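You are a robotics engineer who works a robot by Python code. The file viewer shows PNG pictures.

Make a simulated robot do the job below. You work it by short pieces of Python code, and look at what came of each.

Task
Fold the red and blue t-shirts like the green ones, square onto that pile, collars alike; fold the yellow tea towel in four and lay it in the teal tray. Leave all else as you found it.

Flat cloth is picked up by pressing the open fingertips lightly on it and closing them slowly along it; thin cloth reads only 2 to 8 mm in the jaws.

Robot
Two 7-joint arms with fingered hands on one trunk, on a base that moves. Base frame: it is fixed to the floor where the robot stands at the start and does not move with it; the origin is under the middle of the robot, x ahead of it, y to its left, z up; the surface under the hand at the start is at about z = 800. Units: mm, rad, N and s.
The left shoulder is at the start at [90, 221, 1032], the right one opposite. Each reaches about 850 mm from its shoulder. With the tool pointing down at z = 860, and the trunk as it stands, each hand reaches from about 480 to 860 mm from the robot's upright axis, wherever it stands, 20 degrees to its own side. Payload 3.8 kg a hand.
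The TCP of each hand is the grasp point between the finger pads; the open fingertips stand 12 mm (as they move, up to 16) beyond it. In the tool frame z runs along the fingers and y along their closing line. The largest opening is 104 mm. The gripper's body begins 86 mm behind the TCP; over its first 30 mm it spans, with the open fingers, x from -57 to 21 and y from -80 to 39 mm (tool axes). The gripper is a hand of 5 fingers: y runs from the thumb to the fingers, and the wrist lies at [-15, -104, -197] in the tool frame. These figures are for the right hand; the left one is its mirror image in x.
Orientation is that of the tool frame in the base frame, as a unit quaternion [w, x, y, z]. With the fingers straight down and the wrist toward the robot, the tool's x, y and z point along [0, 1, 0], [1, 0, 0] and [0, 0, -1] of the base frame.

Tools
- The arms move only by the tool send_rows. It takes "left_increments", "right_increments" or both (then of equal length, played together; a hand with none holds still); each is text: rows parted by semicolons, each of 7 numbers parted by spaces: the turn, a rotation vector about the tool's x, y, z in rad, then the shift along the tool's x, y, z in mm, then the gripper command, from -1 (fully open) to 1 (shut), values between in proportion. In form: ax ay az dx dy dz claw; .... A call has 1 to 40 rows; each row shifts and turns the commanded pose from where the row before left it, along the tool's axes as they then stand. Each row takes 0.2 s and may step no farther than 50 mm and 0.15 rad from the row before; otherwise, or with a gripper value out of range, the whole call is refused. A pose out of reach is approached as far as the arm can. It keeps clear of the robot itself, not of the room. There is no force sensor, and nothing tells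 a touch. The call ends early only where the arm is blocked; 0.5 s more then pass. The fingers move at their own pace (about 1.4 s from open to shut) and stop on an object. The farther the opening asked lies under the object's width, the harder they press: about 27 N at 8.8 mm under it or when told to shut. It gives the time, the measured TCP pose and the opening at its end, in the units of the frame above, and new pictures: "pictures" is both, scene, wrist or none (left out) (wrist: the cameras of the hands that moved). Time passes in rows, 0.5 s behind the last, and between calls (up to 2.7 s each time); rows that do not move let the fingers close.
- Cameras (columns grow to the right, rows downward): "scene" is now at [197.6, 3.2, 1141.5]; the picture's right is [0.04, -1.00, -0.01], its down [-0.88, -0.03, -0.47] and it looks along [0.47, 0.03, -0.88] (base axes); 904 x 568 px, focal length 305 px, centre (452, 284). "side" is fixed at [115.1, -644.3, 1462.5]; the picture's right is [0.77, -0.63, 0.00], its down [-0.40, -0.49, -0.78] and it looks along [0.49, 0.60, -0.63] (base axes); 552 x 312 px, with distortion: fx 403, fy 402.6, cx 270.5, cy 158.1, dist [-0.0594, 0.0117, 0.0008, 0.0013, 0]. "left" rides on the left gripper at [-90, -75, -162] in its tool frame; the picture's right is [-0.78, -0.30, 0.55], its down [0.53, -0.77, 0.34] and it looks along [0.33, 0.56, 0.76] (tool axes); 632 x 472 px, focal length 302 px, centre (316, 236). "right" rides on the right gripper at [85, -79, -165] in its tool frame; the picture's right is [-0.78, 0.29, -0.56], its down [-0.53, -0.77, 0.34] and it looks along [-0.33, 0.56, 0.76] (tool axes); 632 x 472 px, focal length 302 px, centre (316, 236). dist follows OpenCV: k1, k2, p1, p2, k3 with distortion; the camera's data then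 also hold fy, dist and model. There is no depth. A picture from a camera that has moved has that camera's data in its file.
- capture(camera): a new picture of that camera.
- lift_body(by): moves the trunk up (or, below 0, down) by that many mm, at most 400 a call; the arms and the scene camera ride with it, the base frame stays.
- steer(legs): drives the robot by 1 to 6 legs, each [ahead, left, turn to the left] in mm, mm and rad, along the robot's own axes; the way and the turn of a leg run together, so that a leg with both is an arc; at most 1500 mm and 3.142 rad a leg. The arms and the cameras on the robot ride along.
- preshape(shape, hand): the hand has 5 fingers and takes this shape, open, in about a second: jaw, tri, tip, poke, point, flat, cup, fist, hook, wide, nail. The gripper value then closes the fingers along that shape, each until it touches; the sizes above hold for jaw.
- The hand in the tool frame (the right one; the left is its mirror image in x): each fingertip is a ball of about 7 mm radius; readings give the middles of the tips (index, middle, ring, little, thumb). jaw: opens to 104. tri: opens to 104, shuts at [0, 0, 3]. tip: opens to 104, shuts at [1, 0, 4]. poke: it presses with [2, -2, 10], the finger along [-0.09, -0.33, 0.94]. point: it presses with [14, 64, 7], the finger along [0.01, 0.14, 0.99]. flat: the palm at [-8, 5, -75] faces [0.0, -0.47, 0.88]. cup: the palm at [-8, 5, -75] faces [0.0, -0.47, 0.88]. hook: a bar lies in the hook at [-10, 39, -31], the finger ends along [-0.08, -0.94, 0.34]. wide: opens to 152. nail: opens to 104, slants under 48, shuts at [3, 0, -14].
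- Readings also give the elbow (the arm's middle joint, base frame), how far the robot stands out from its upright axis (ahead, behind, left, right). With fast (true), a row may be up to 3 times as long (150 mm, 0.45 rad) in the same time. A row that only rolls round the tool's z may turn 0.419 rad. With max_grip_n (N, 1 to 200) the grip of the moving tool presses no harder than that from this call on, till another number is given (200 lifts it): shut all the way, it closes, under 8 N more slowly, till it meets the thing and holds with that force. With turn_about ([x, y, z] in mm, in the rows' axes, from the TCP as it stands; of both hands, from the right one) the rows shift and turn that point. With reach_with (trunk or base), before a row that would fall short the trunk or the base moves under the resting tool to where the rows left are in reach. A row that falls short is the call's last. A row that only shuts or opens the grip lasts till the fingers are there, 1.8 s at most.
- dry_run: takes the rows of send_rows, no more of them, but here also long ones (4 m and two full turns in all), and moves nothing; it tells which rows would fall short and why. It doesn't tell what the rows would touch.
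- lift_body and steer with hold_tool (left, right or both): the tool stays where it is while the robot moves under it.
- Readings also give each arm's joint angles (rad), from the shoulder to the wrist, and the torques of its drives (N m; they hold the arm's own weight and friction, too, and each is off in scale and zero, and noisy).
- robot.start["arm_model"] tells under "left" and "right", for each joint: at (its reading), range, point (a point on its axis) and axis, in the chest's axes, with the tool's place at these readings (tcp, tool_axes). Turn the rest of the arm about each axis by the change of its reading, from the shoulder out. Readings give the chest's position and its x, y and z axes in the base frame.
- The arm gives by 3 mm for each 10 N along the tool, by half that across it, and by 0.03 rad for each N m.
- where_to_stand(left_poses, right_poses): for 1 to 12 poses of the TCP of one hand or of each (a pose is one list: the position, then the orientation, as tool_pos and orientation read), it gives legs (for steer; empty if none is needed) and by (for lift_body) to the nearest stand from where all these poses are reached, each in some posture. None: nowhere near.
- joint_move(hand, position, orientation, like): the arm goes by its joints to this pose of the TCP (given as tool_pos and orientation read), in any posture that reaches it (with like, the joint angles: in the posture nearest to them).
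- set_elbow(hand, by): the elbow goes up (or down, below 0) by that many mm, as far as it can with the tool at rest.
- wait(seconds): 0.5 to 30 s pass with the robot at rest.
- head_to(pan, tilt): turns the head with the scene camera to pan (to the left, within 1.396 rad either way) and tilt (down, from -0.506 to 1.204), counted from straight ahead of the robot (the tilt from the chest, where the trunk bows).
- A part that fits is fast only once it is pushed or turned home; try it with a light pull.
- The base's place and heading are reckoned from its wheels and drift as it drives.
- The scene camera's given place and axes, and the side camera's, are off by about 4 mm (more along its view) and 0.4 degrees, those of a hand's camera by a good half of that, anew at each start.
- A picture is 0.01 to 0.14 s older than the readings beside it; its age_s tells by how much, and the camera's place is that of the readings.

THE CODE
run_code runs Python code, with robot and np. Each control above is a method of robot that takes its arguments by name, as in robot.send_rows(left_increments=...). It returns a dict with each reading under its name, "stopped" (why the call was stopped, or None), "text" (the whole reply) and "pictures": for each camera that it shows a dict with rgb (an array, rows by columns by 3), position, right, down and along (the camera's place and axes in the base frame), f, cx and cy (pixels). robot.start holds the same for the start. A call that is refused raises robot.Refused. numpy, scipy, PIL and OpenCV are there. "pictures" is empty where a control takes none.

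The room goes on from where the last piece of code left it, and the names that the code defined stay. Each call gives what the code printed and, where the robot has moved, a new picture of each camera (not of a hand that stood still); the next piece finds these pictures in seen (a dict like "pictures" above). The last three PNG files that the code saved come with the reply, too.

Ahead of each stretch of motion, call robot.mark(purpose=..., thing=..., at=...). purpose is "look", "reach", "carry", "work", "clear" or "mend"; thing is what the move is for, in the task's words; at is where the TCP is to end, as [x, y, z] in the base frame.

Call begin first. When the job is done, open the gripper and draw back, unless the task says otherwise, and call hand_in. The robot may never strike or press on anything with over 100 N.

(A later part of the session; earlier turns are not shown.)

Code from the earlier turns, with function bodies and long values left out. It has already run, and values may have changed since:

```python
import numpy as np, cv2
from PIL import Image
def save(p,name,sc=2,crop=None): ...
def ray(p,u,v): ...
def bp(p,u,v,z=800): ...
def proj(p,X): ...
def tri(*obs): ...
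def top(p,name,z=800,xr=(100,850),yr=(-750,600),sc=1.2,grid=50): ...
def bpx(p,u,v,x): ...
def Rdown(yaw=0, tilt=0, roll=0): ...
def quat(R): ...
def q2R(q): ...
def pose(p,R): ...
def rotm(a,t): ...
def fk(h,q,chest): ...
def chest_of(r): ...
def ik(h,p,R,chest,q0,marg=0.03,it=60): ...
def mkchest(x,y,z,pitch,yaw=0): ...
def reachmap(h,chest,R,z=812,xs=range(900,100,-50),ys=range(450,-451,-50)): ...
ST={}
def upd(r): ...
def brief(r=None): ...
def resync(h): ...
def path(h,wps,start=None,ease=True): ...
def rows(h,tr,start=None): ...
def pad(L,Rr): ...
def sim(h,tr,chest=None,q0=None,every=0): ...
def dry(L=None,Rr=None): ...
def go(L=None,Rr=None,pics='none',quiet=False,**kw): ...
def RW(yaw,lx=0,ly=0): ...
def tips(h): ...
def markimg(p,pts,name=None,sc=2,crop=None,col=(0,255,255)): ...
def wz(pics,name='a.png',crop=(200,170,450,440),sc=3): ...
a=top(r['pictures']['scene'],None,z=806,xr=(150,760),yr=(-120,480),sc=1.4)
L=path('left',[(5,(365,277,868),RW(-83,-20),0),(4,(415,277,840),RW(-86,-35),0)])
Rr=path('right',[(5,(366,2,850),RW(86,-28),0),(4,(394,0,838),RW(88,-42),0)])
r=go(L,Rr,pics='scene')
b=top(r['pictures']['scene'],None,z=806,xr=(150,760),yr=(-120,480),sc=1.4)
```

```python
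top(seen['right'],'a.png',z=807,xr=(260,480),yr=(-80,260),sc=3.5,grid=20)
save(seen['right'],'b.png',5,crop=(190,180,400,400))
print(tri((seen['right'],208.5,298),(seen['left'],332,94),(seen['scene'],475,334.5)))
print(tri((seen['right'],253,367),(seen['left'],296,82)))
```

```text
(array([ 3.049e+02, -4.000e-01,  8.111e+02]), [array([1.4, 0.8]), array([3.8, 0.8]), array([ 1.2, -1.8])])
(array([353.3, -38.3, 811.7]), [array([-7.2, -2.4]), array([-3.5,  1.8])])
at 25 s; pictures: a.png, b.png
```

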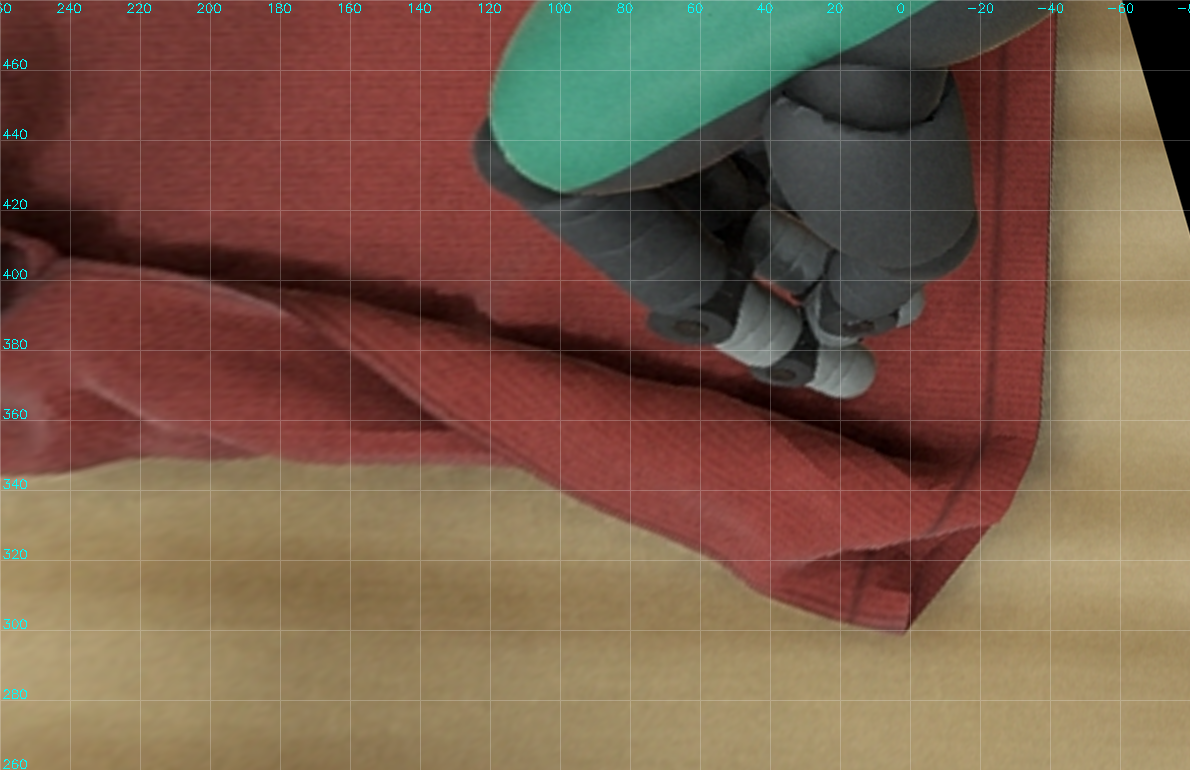

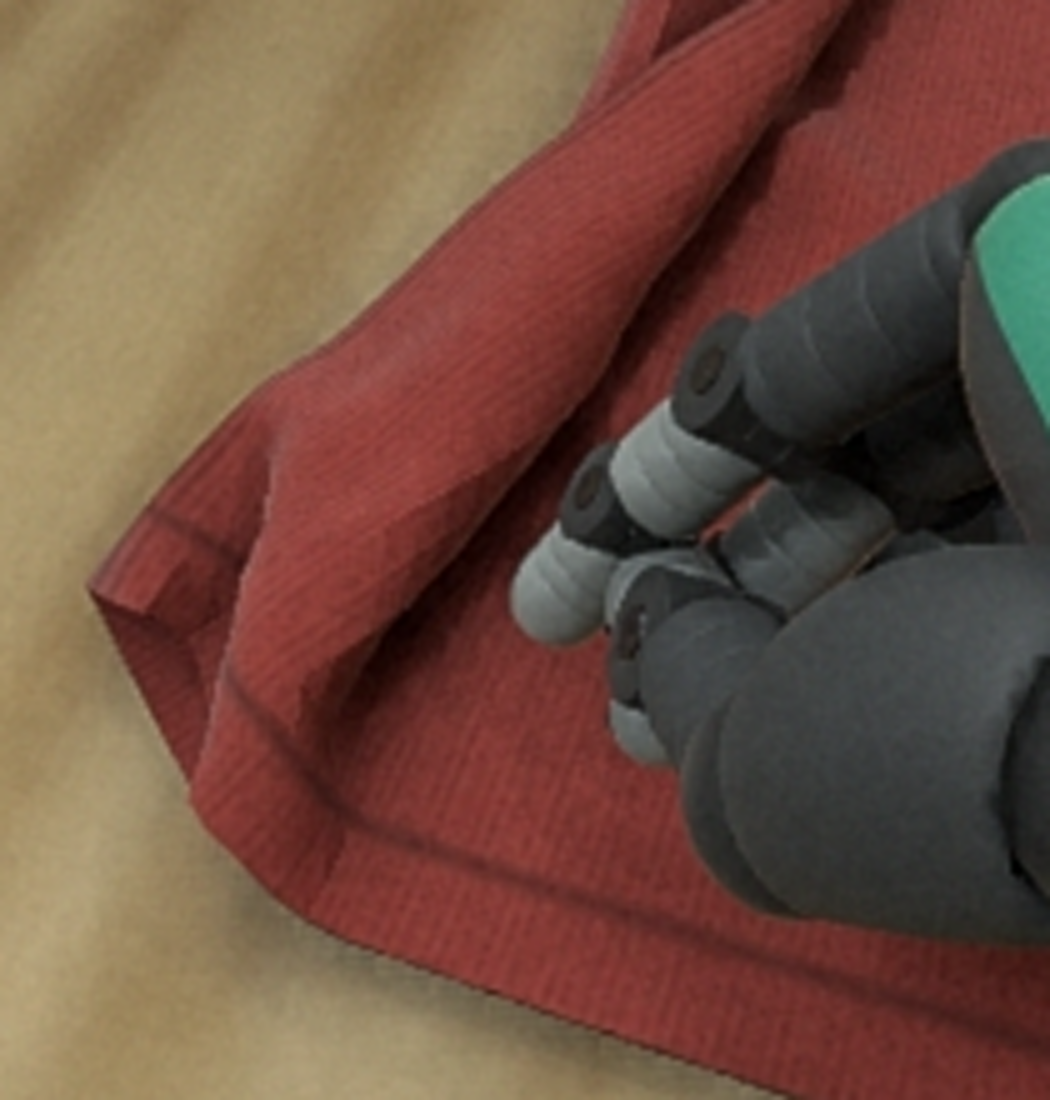

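```python
def tcp_thumb(c,R,o): return np.array(c,float)-R@np.array([0,-(o/2+7.5),2.7])
def tcp_fing(c,R,o): return np.array(c,float)-R@np.array([0,(o/2+7),4])
R1=Rdown(25,18)
p1=tcp_thumb((287,0,809),R1,42); print(p1)
robot.mark(purpose='mend',thing='red t-shirt, near hem corner',at=[float(a) for a in p1])
Rr=path('right',[(6,(345,6,862),RW(55,-10),42),(5,p1+[0,0,22],R1,42),(3,p1,R1,42)])
sim('right',Rr);dry(None,Rr)
r=go(None,Rr,pics='wrist',max_grip_n=10); print(tips('right').round(1))
wz(r['pictures'],sc=4)
```

```text
[310.80939874  11.10250497 820.37483693]
right sim bad [] min elbow z 989 q end [-0.12  0.53 -0.93  2.15 -0.47 -0.86  0.82]
right 14 max step [11.622  0.139]
every row is in reach
right fingertips at the last pose, as now bent (base frame): [[316.0, 22.0, 819.0], [315.0, 1.0, 820.0], [326.0, -11.0, 822.0], [332.0, -25.0, 834.0], [321.0, 15.0, 829.0]]
right at [311.4, 12.3, 825.7] err [0.6 1.2 5.3] rot [ 0.     0.003 -0.005] open 42.2 tau [1.46, 0.99, 1.07, 2.17, 0.04, -0.09, 0.08]
[[334.1  29.2 829.9]
 [340.8  14.3 830.2]
 [347.8  -1.  834.3]
 [352.9 -15.9 847.3]
 [288.5   1.  815.1]]
at 29 s; pictures: scene, right, side, a.png
```

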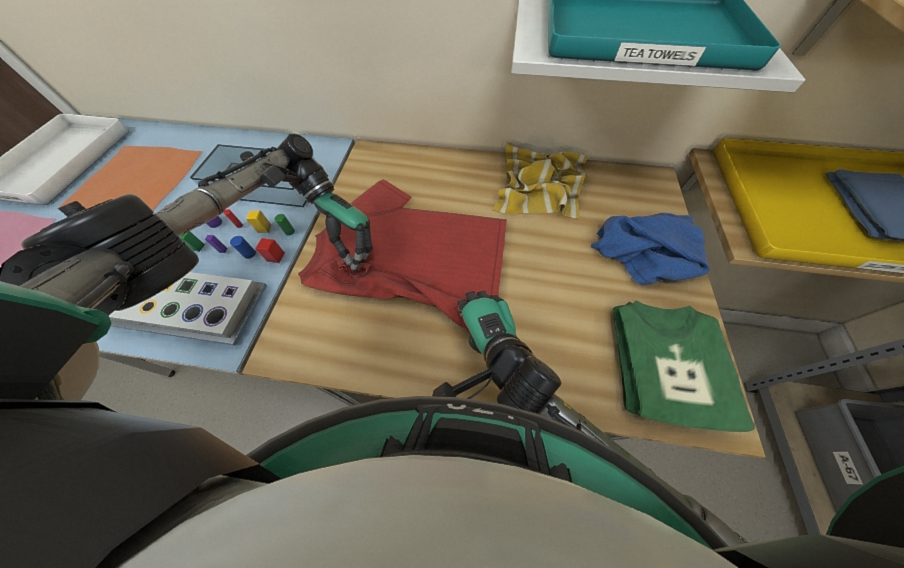

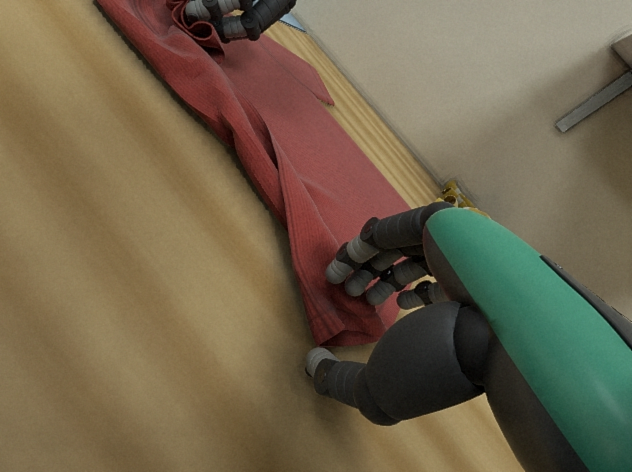

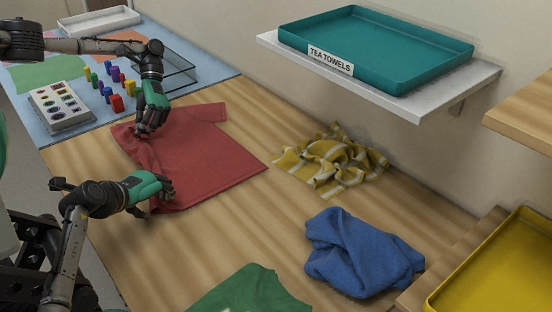

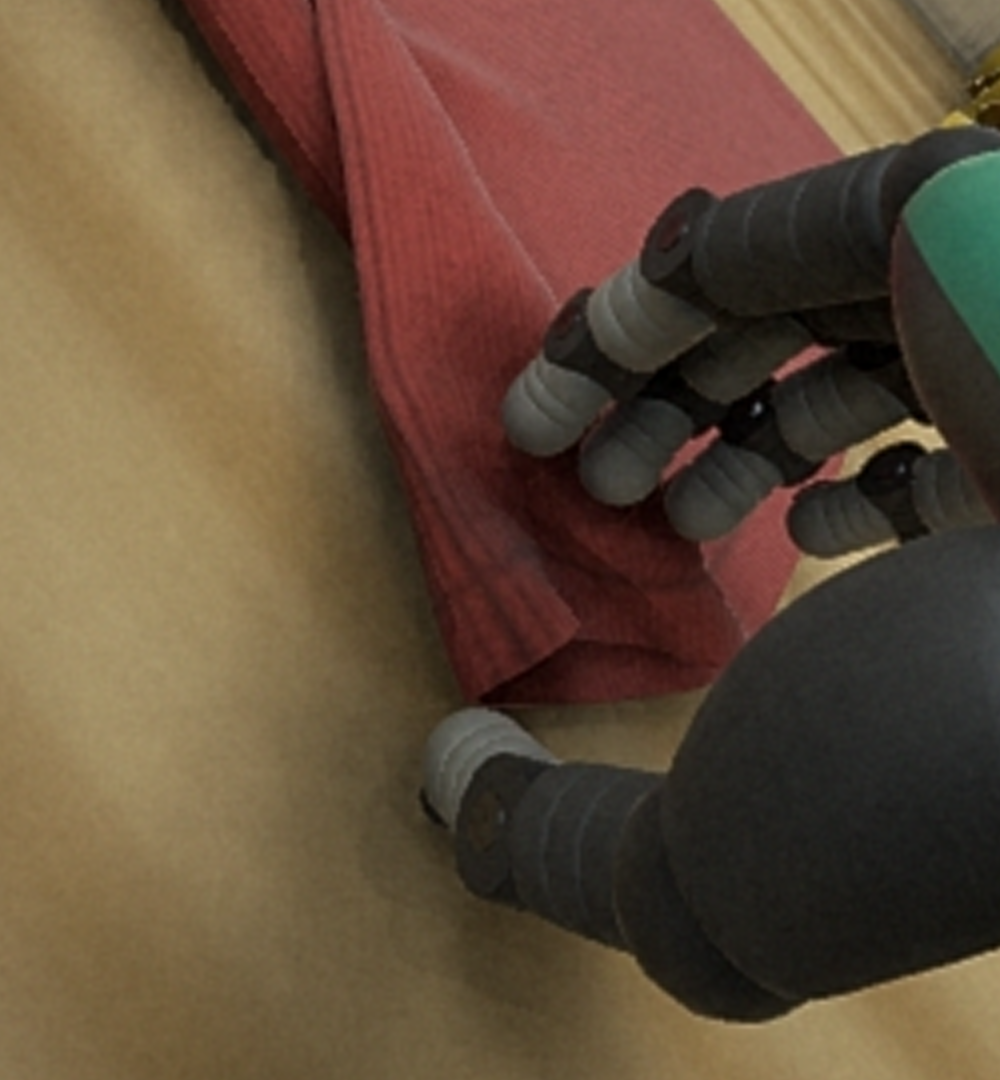

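```python
p2=tcp_thumb((312,11,812.5),R1,0); print(p2)
Rr=path('right',[(7,p2,R1,0),(2,None,None,0)])
r=go(None,Rr,pics='wrist',max_grip_n=10); print(tips('right').round(1),ST['right_fingertips'])
wz(r['pictures'],sc=4)
```

```text
[317.70845028  13.66189408 817.38548005]
right at [318.6, 15.1, 817.4] err [0.9 1.4 0. ] rot [ 0.002 -0.005 -0.003] open 11.1 tau [2.65, -0.43, 1.8, 5.42, -0.43, 0.4, 0.16]
[[325.3  24.4 817. ]
 [333.9  10.  817.9]
 [336.6  -6.5 818.3]
 [341.  -20.8 831.9]
 [314.   13.7 815.6]] [[5.6, 9.4, 3.5], [-11.0, 11.3, 3.2], [-27.2, 7.2, 1.4], [-42.0, 9.5, -12.1], [0.7, -5.1, 0.2]]
at 32 s; pictures: scene, right, side, a.png
```

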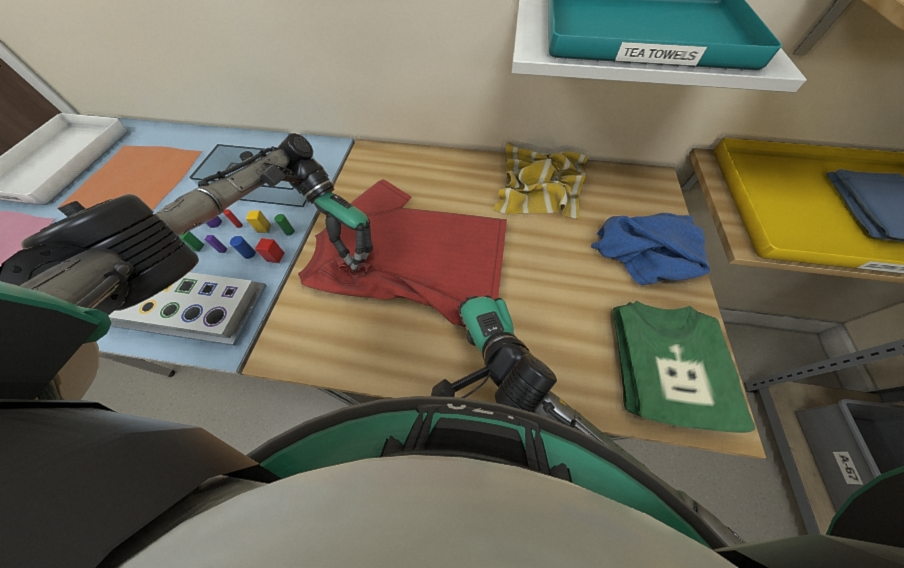

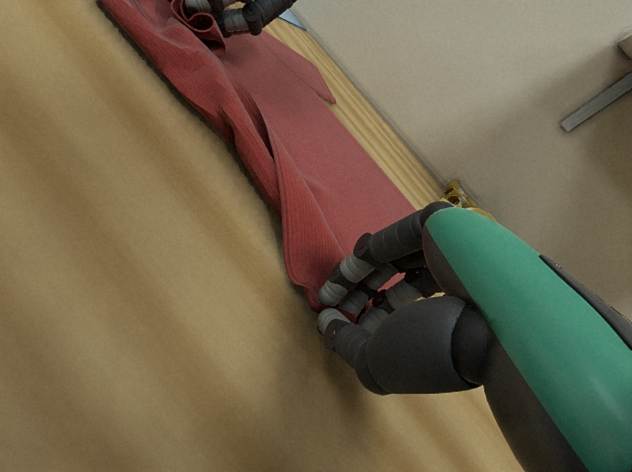

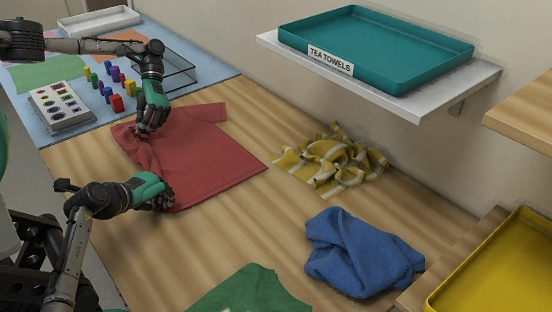

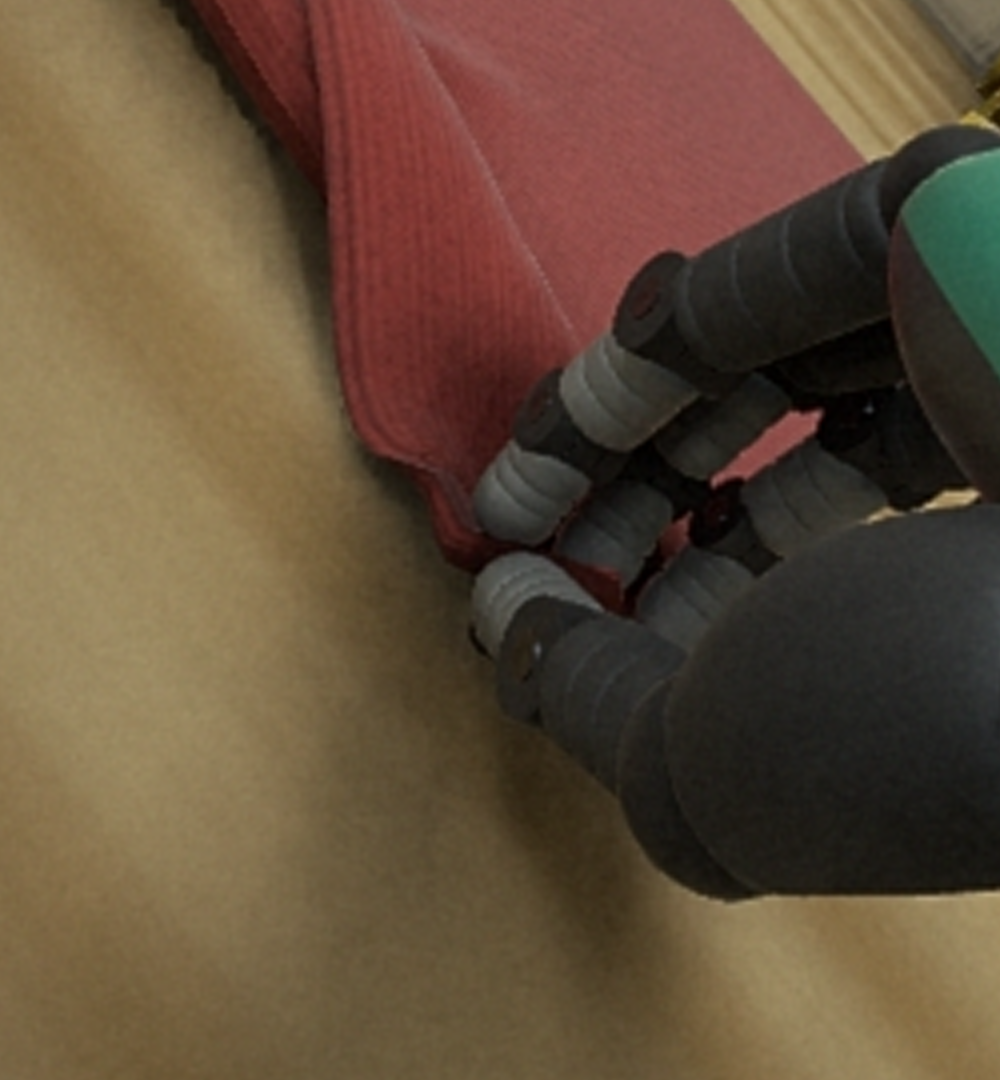

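```python
robot.mark(purpose='work',thing='red t-shirt, fold the near side over',at=[412,-26,828])
Rr=path('right',[(4,(340,0,852),Rdown(20,3),0),(4,(376,-18,852),Rdown(12,-17),0),(4,(410,-26,829),Rdown(5,-35),0)])
sim('right',Rr);dry(None,Rr)
r=go(None,Rr,pics='both'); print(tips('right').round(1),ST['right_fingertips'])
wz(r['pictures'],sc=3)
top(r['pictures']['scene'],'b.png',z=806,xr=(150,760),yr=(-120,480),sc=1.6)
```

```text
right sim bad [] min elbow z 974 q end [ 0.49  0.06 -0.62  1.49  0.29 -1.79  0.54]
right 12 max step [13.774  0.094]
every row is in reach
right fingertips at the last pose, as now bent (base frame): [[417.0, -19.0, 821.0], [420.0, -36.0, 821.0], [420.0, -52.0, 824.0], [430.0, -66.0, 834.0], [407.0, -25.0, 832.0]]
right at [411.3, -24.4, 829.6] err [1.3 1.6 0.6] rot [ 0.003 -0.001 -0.002] open 10.0 tau [10.94, -1.6, 3.98, 4.5, -0.18, -0.12, 0.18]
[[417.  -18.8 820.2]
 [419.1 -35.  821.8]
 [418.5 -50.9 824.1]
 [429.2 -65.7 834.4]
 [407.  -24.1 832.4]] [[5.1, 10.4, 4.2], [-11.3, 10.1, 2.4], [-27.0, 7.1, 1.6], [-42.7, 8.9, -12.2], [0.7, -5.1, 0.2]]
at 34 s; pictures: scene, right, side, a.png, b.png
```

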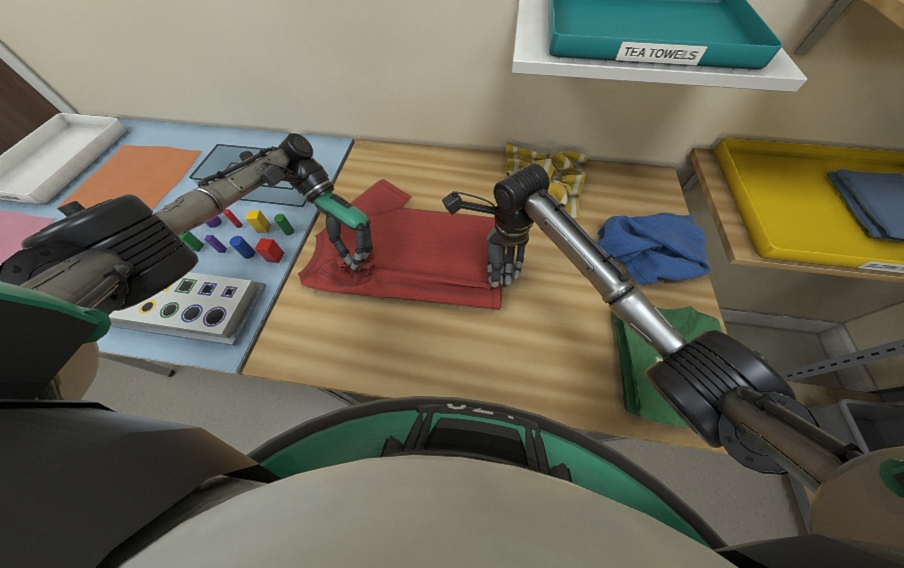

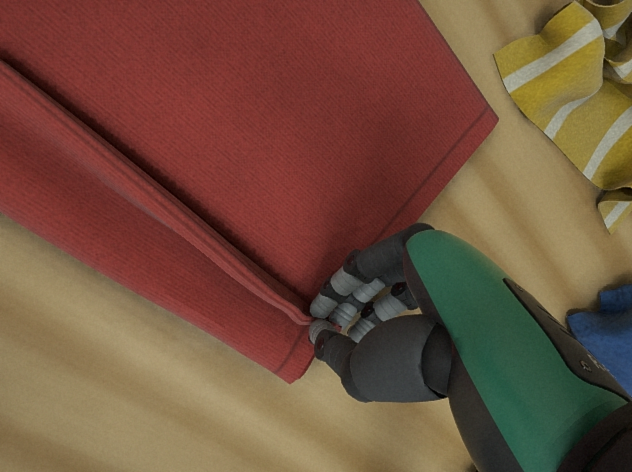

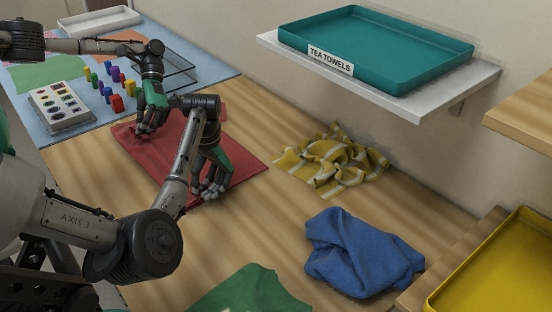

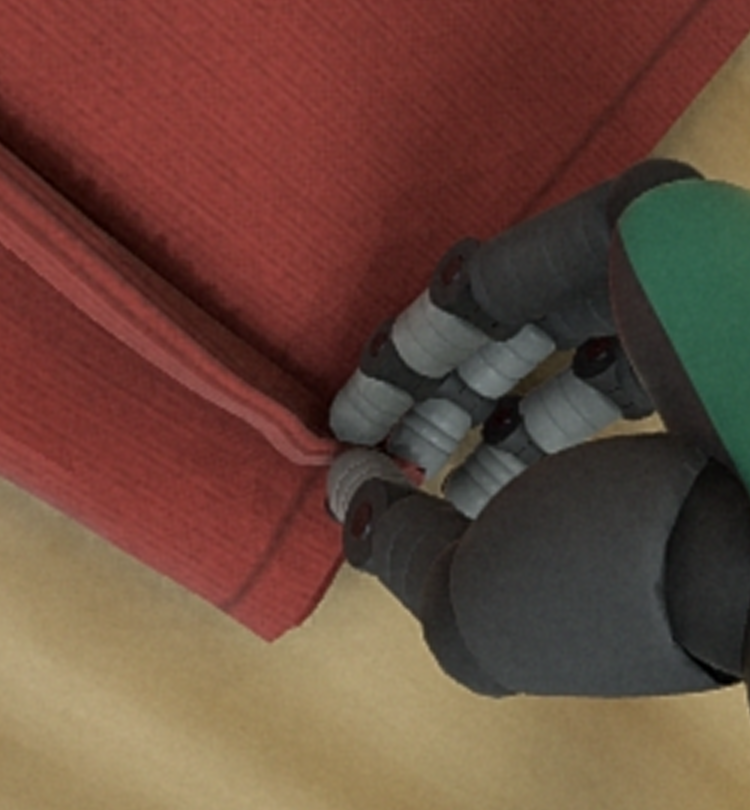

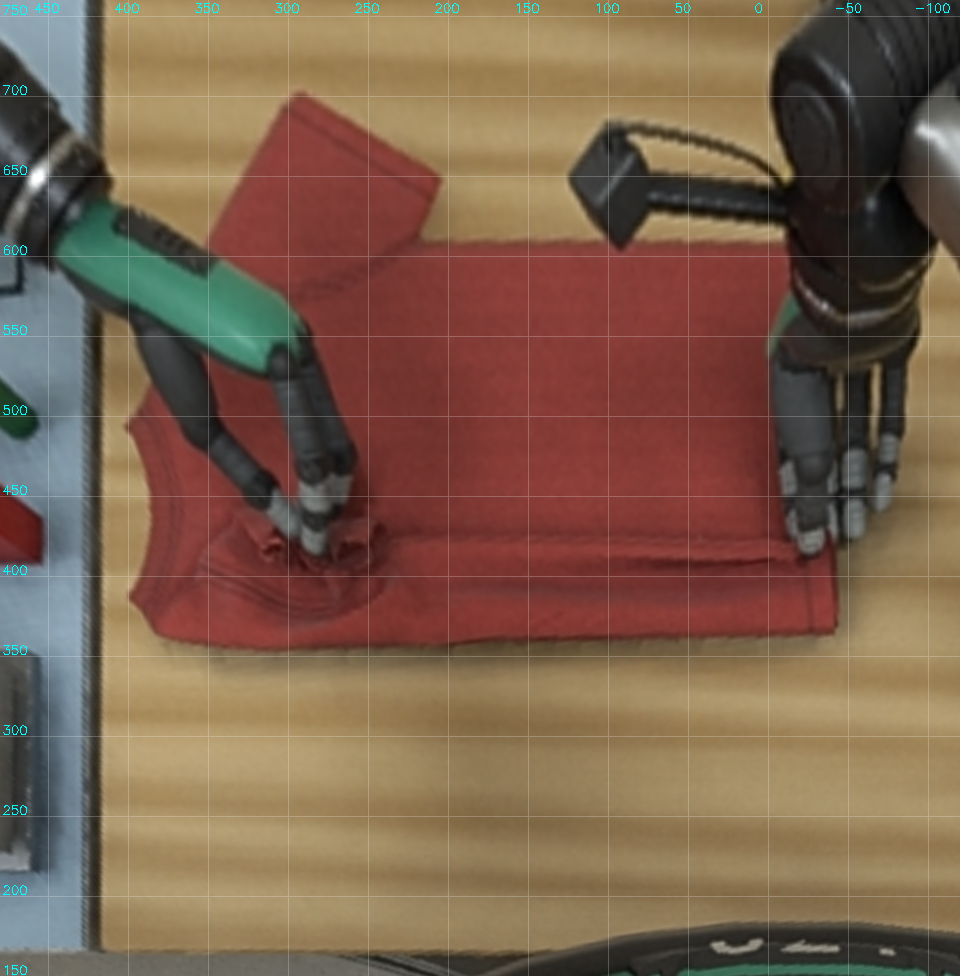

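```python
robot.mark(purpose='clear',thing='red t-shirt',at=[470,277,900])
L=path('left',[(4,(425,277,837),RW(-86,-35),45),(3,(450,277,850),RW(-86,-30),55),(5,(480,277,905),RW(-60,-10),55)])
Rr=path('right',[(4,(430,-26,832),Rdown(5,-32),32),(3,(452,-26,846),Rdown(5,-25),42),(5,(480,-30,900),Rdown(5,-5),42)])
sim('left',L);sim('right',Rr)
r=go(L,Rr,pics='both')
top(r['pictures']['scene'],'b.png',z=806,xr=(150,760),yr=(-120,480),sc=1.6)
```

```text
left sim bad [] min elbow z 1108 q end [ 0.85  1.03 -0.94  1.47  1.71 -1.16 -0.78]
right sim bad [] min elbow z 1018 q end [ 0.6   0.34 -0.84  1.8   0.25 -1.51  0.79]
left at [480.5, 277.2, 904.7] err [ 0.5  0.2 -0.3] rot [-0.003  0.003 -0.006] open 53.6 tau [12.56, 6.98, 8.0, 1.05, 0.58, 0.6, 0.01]
right at [481.5, -29.7, 900.3] err [1.5 0.3 0.3] rot [-0.    -0.004 -0.002] open 42.5 tau [11.57, -1.77, 4.62, 4.07, -0.37, 0.24, 0.12]
at 37 s; pictures: scene, right, left, side, b.png
```

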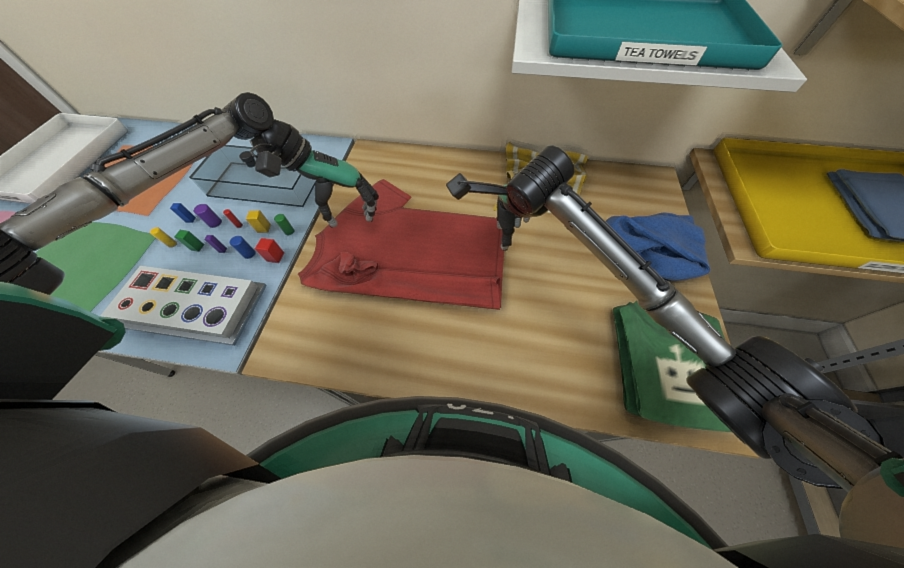

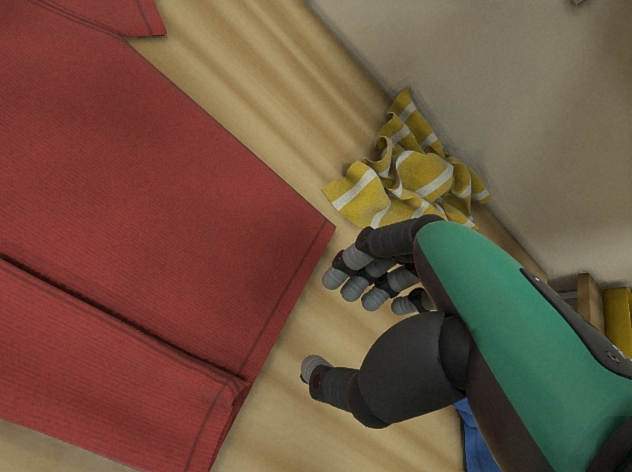

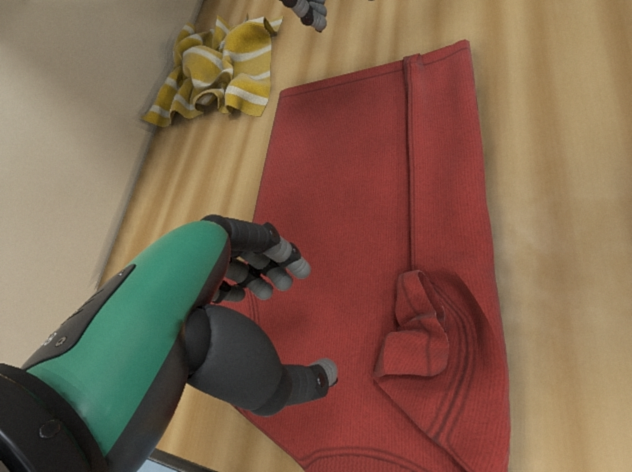

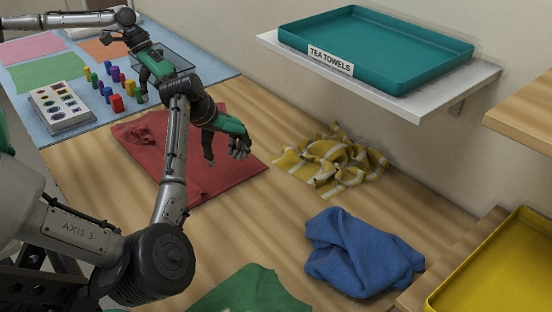

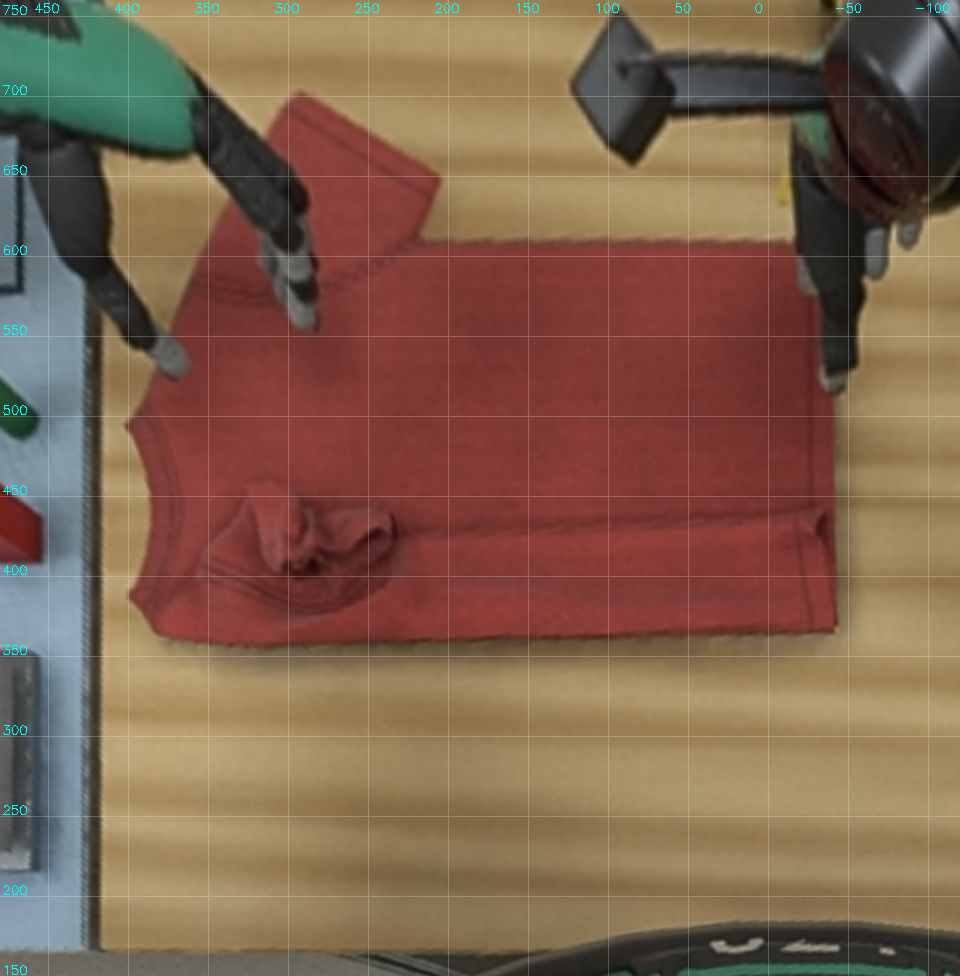

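```python
save(seen['left'],'a.png',6,crop=(350,250,520,450))
save(seen['scene'],'b.png',10,crop=(310,240,400,300))
save(seen['side'],'c.png',12,crop=(110,110,190,165))
```

```text
at 37 s; pictures: a.png, b.png, c.png
```

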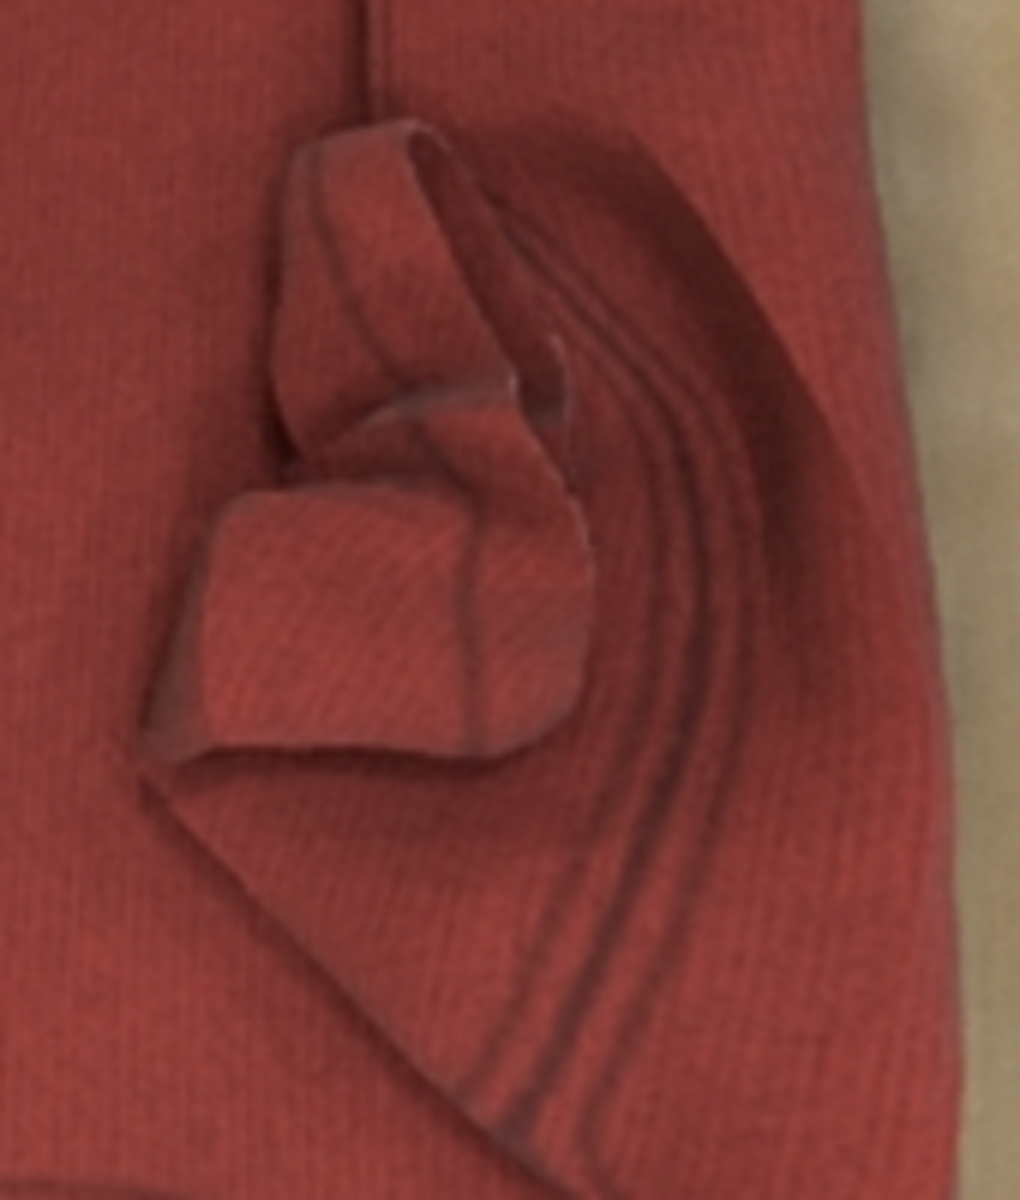

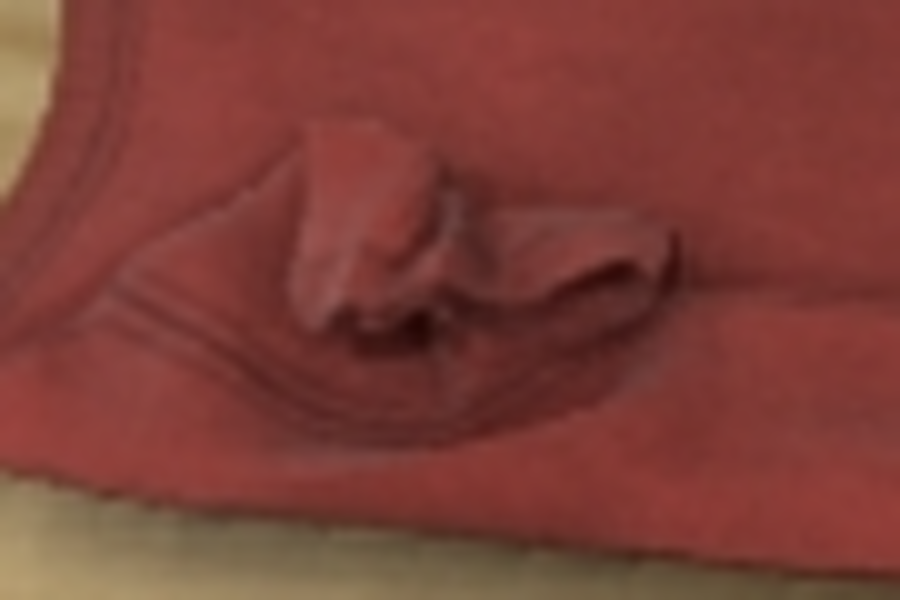

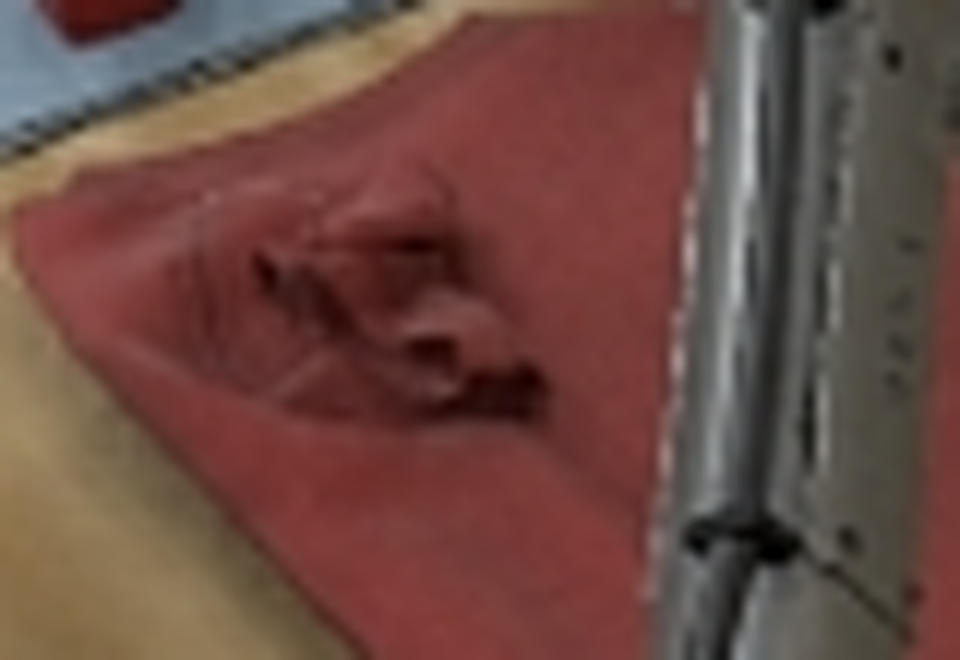

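```python
print(tri((seen['left'],441,374),(seen['scene'],342,272.5),(seen['side'],131.7,131.7)))
print(tri((seen['left'],418,271),(seen['scene'],377.5,263.5),(seen['side'],155,141)))
print(tri((seen['left'],435.5,312),(seen['scene'],361,269.5)))
R1=Rdown(-20,18)
p1=tcp_thumb((380,300,822),R1,42); print(p1)
L=path('left',[(6,p1+[0,0,25],R1,42),(3,p1,R1,42),(7,tcp_thumb((410,290,823),R1,0),R1,0),(4,(455,290,850),Rdown(-10,-5),0),(4,(505,290,830),Rdown(0,-30),0)])
sim('left',L);dry(L)
```

```text
(array([398.6, 302. , 819.1]), [array([9.1, 1. ]), array([-1.6, -1.3]), array([2.2, 0.4])])
(array([424.1, 224.5, 823. ]), [array([-2.4,  0.6]), array([0.9, 1.2]), array([-0.5, -0.7])])
(array([407.8, 257.7, 822.5]), [array([0.8, 0.7]), array([ 0.3, -0.2])])
[404.68644385 291.01486925 833.37483693]
left sim bad [] min elbow z 1124 q end [ 0.96  0.79 -1.13  1.27  1.11 -1.28  0.43]
left 24 max step [21.773  0.139]
every row is in reach
left fingertips at the last pose, as now bent (base frame): [[533.0, 283.0, 809.0], [533.0, 300.0, 809.0], [535.0, 316.0, 813.0], [543.0, 332.0, 822.0], [473.0, 289.0, 845.0]]
at 37 s; pictures: scene, side
```

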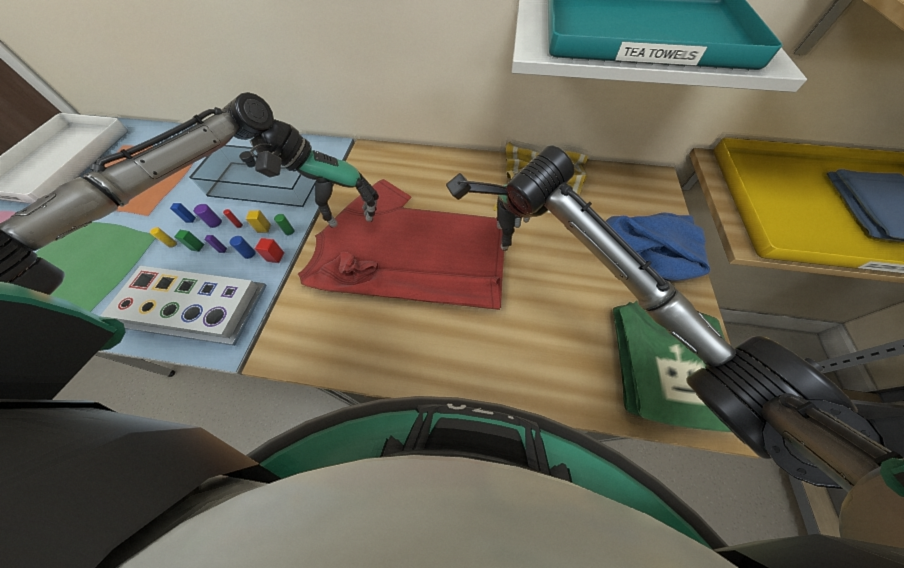

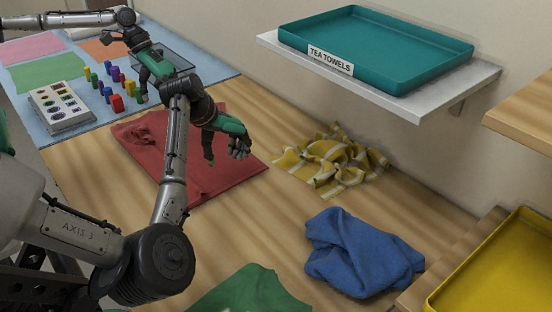

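```python
R1=Rdown(-10,18)
p1=tcp_thumb((383,291,820),R1,42); print(p1)
robot.mark(purpose='mend',thing='red t-shirt, curled sleeve',at=[float(a) for a in p1])
L=path('left',[(7,p1+[-2,0,25],R1,42),(3,p1,R1,42)])
r=go(L,None,pics='wrist',max_grip_n=10); print(tips('left').round(1))
wz(r['pictures'],sc=4)
```

```text
[408.87165288 286.43812956 831.37483693]
left at [409.2, 285.7, 830.9] err [ 0.3 -0.7 -0.5] rot [-0.006  0.004 -0.004] open 42.5 tau [5.06, 10.26, 6.44, 2.61, -0.44, 0.19, 0.01]
[[435.2 275.  836.5]
 [439.  291.6 835.3]
 [441.9 307.5 838.5]
 [443.1 323.3 852.1]
 [383.5 289.7 819. ]]
at 40 s; pictures: scene, left, side, a.png
```

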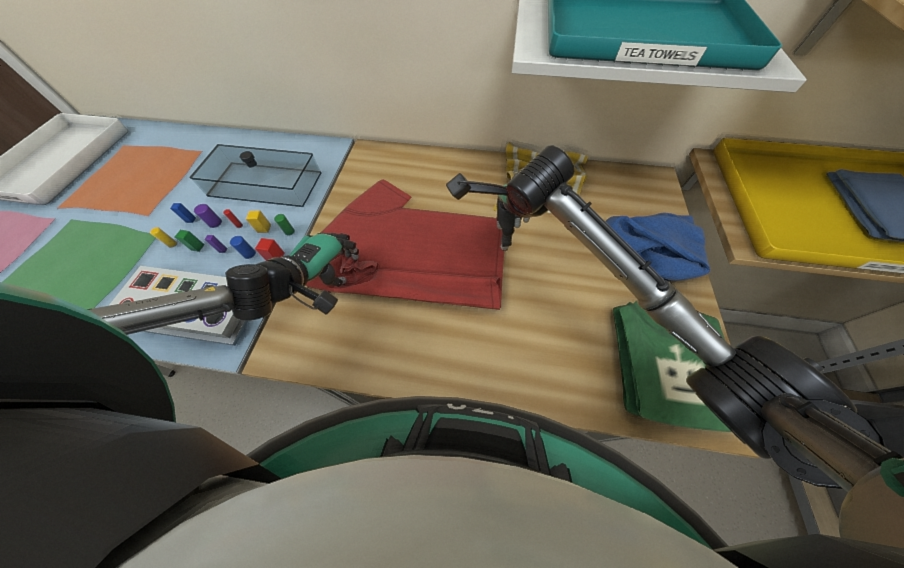

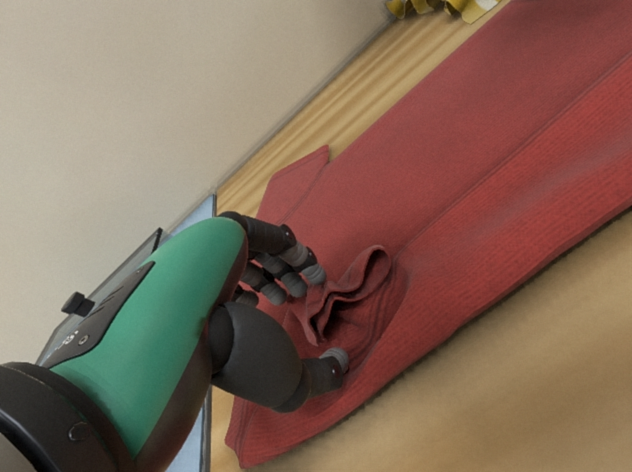

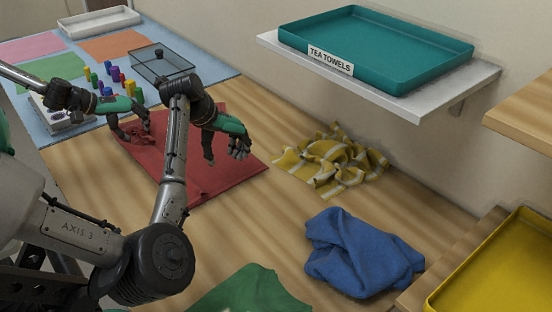

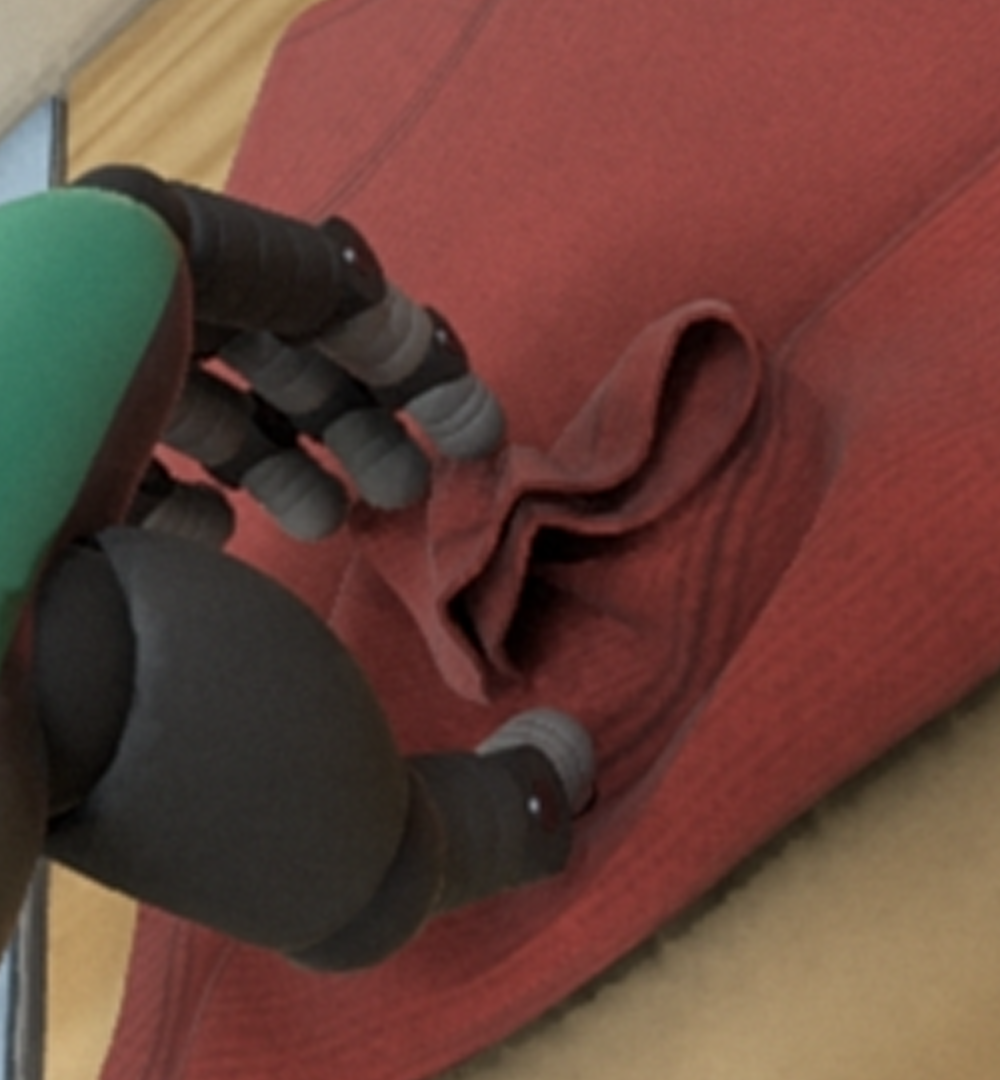

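```python
p2=tcp_thumb((410,284,819),R1,0); print(p2)
L=path('left',[(7,p2,R1,0),(1,None,None,0)])
r=go(L,None,pics='wrist',max_grip_n=10); a=markimg(r['pictures']['left'],[],None,3,crop=(200,170,450,440))
L=path('left',[(4,(450,286,852),Rdown(-5,-2),0),(4,(492,290,836),Rdown(5,-28),0)])
r=go(L,None,pics='both'); b=markimg(r['pictures']['left'],[],None,3,crop=(200,170,450,440))
Image.fromarray(np.hstack([a,b])).save('a.png')
top(r['pictures']['scene'],'b.png',z=806,xr=(300,760),yr=(-120,480),sc=1.6)
```

```text
[416.20288843 282.90626341 823.88548005]
left at [415.7, 282.0, 823.6] err [-0.5 -0.9 -0.3] rot [-0.006  0.004 -0.004] open 12.2 tau [5.58, 10.67, 6.01, 1.99, -0.36, 0.27, -0.03]
left at [491.3, 289.4, 836.5] err [-0.7 -0.6  0.5] rot [-0.006  0.004 -0.001] open 5.9 tau [12.73, 6.94, 7.01, 2.01, -0.18, 0.43, 0.02]
at 45 s; pictures: scene, left, side, a.png, b.png
```

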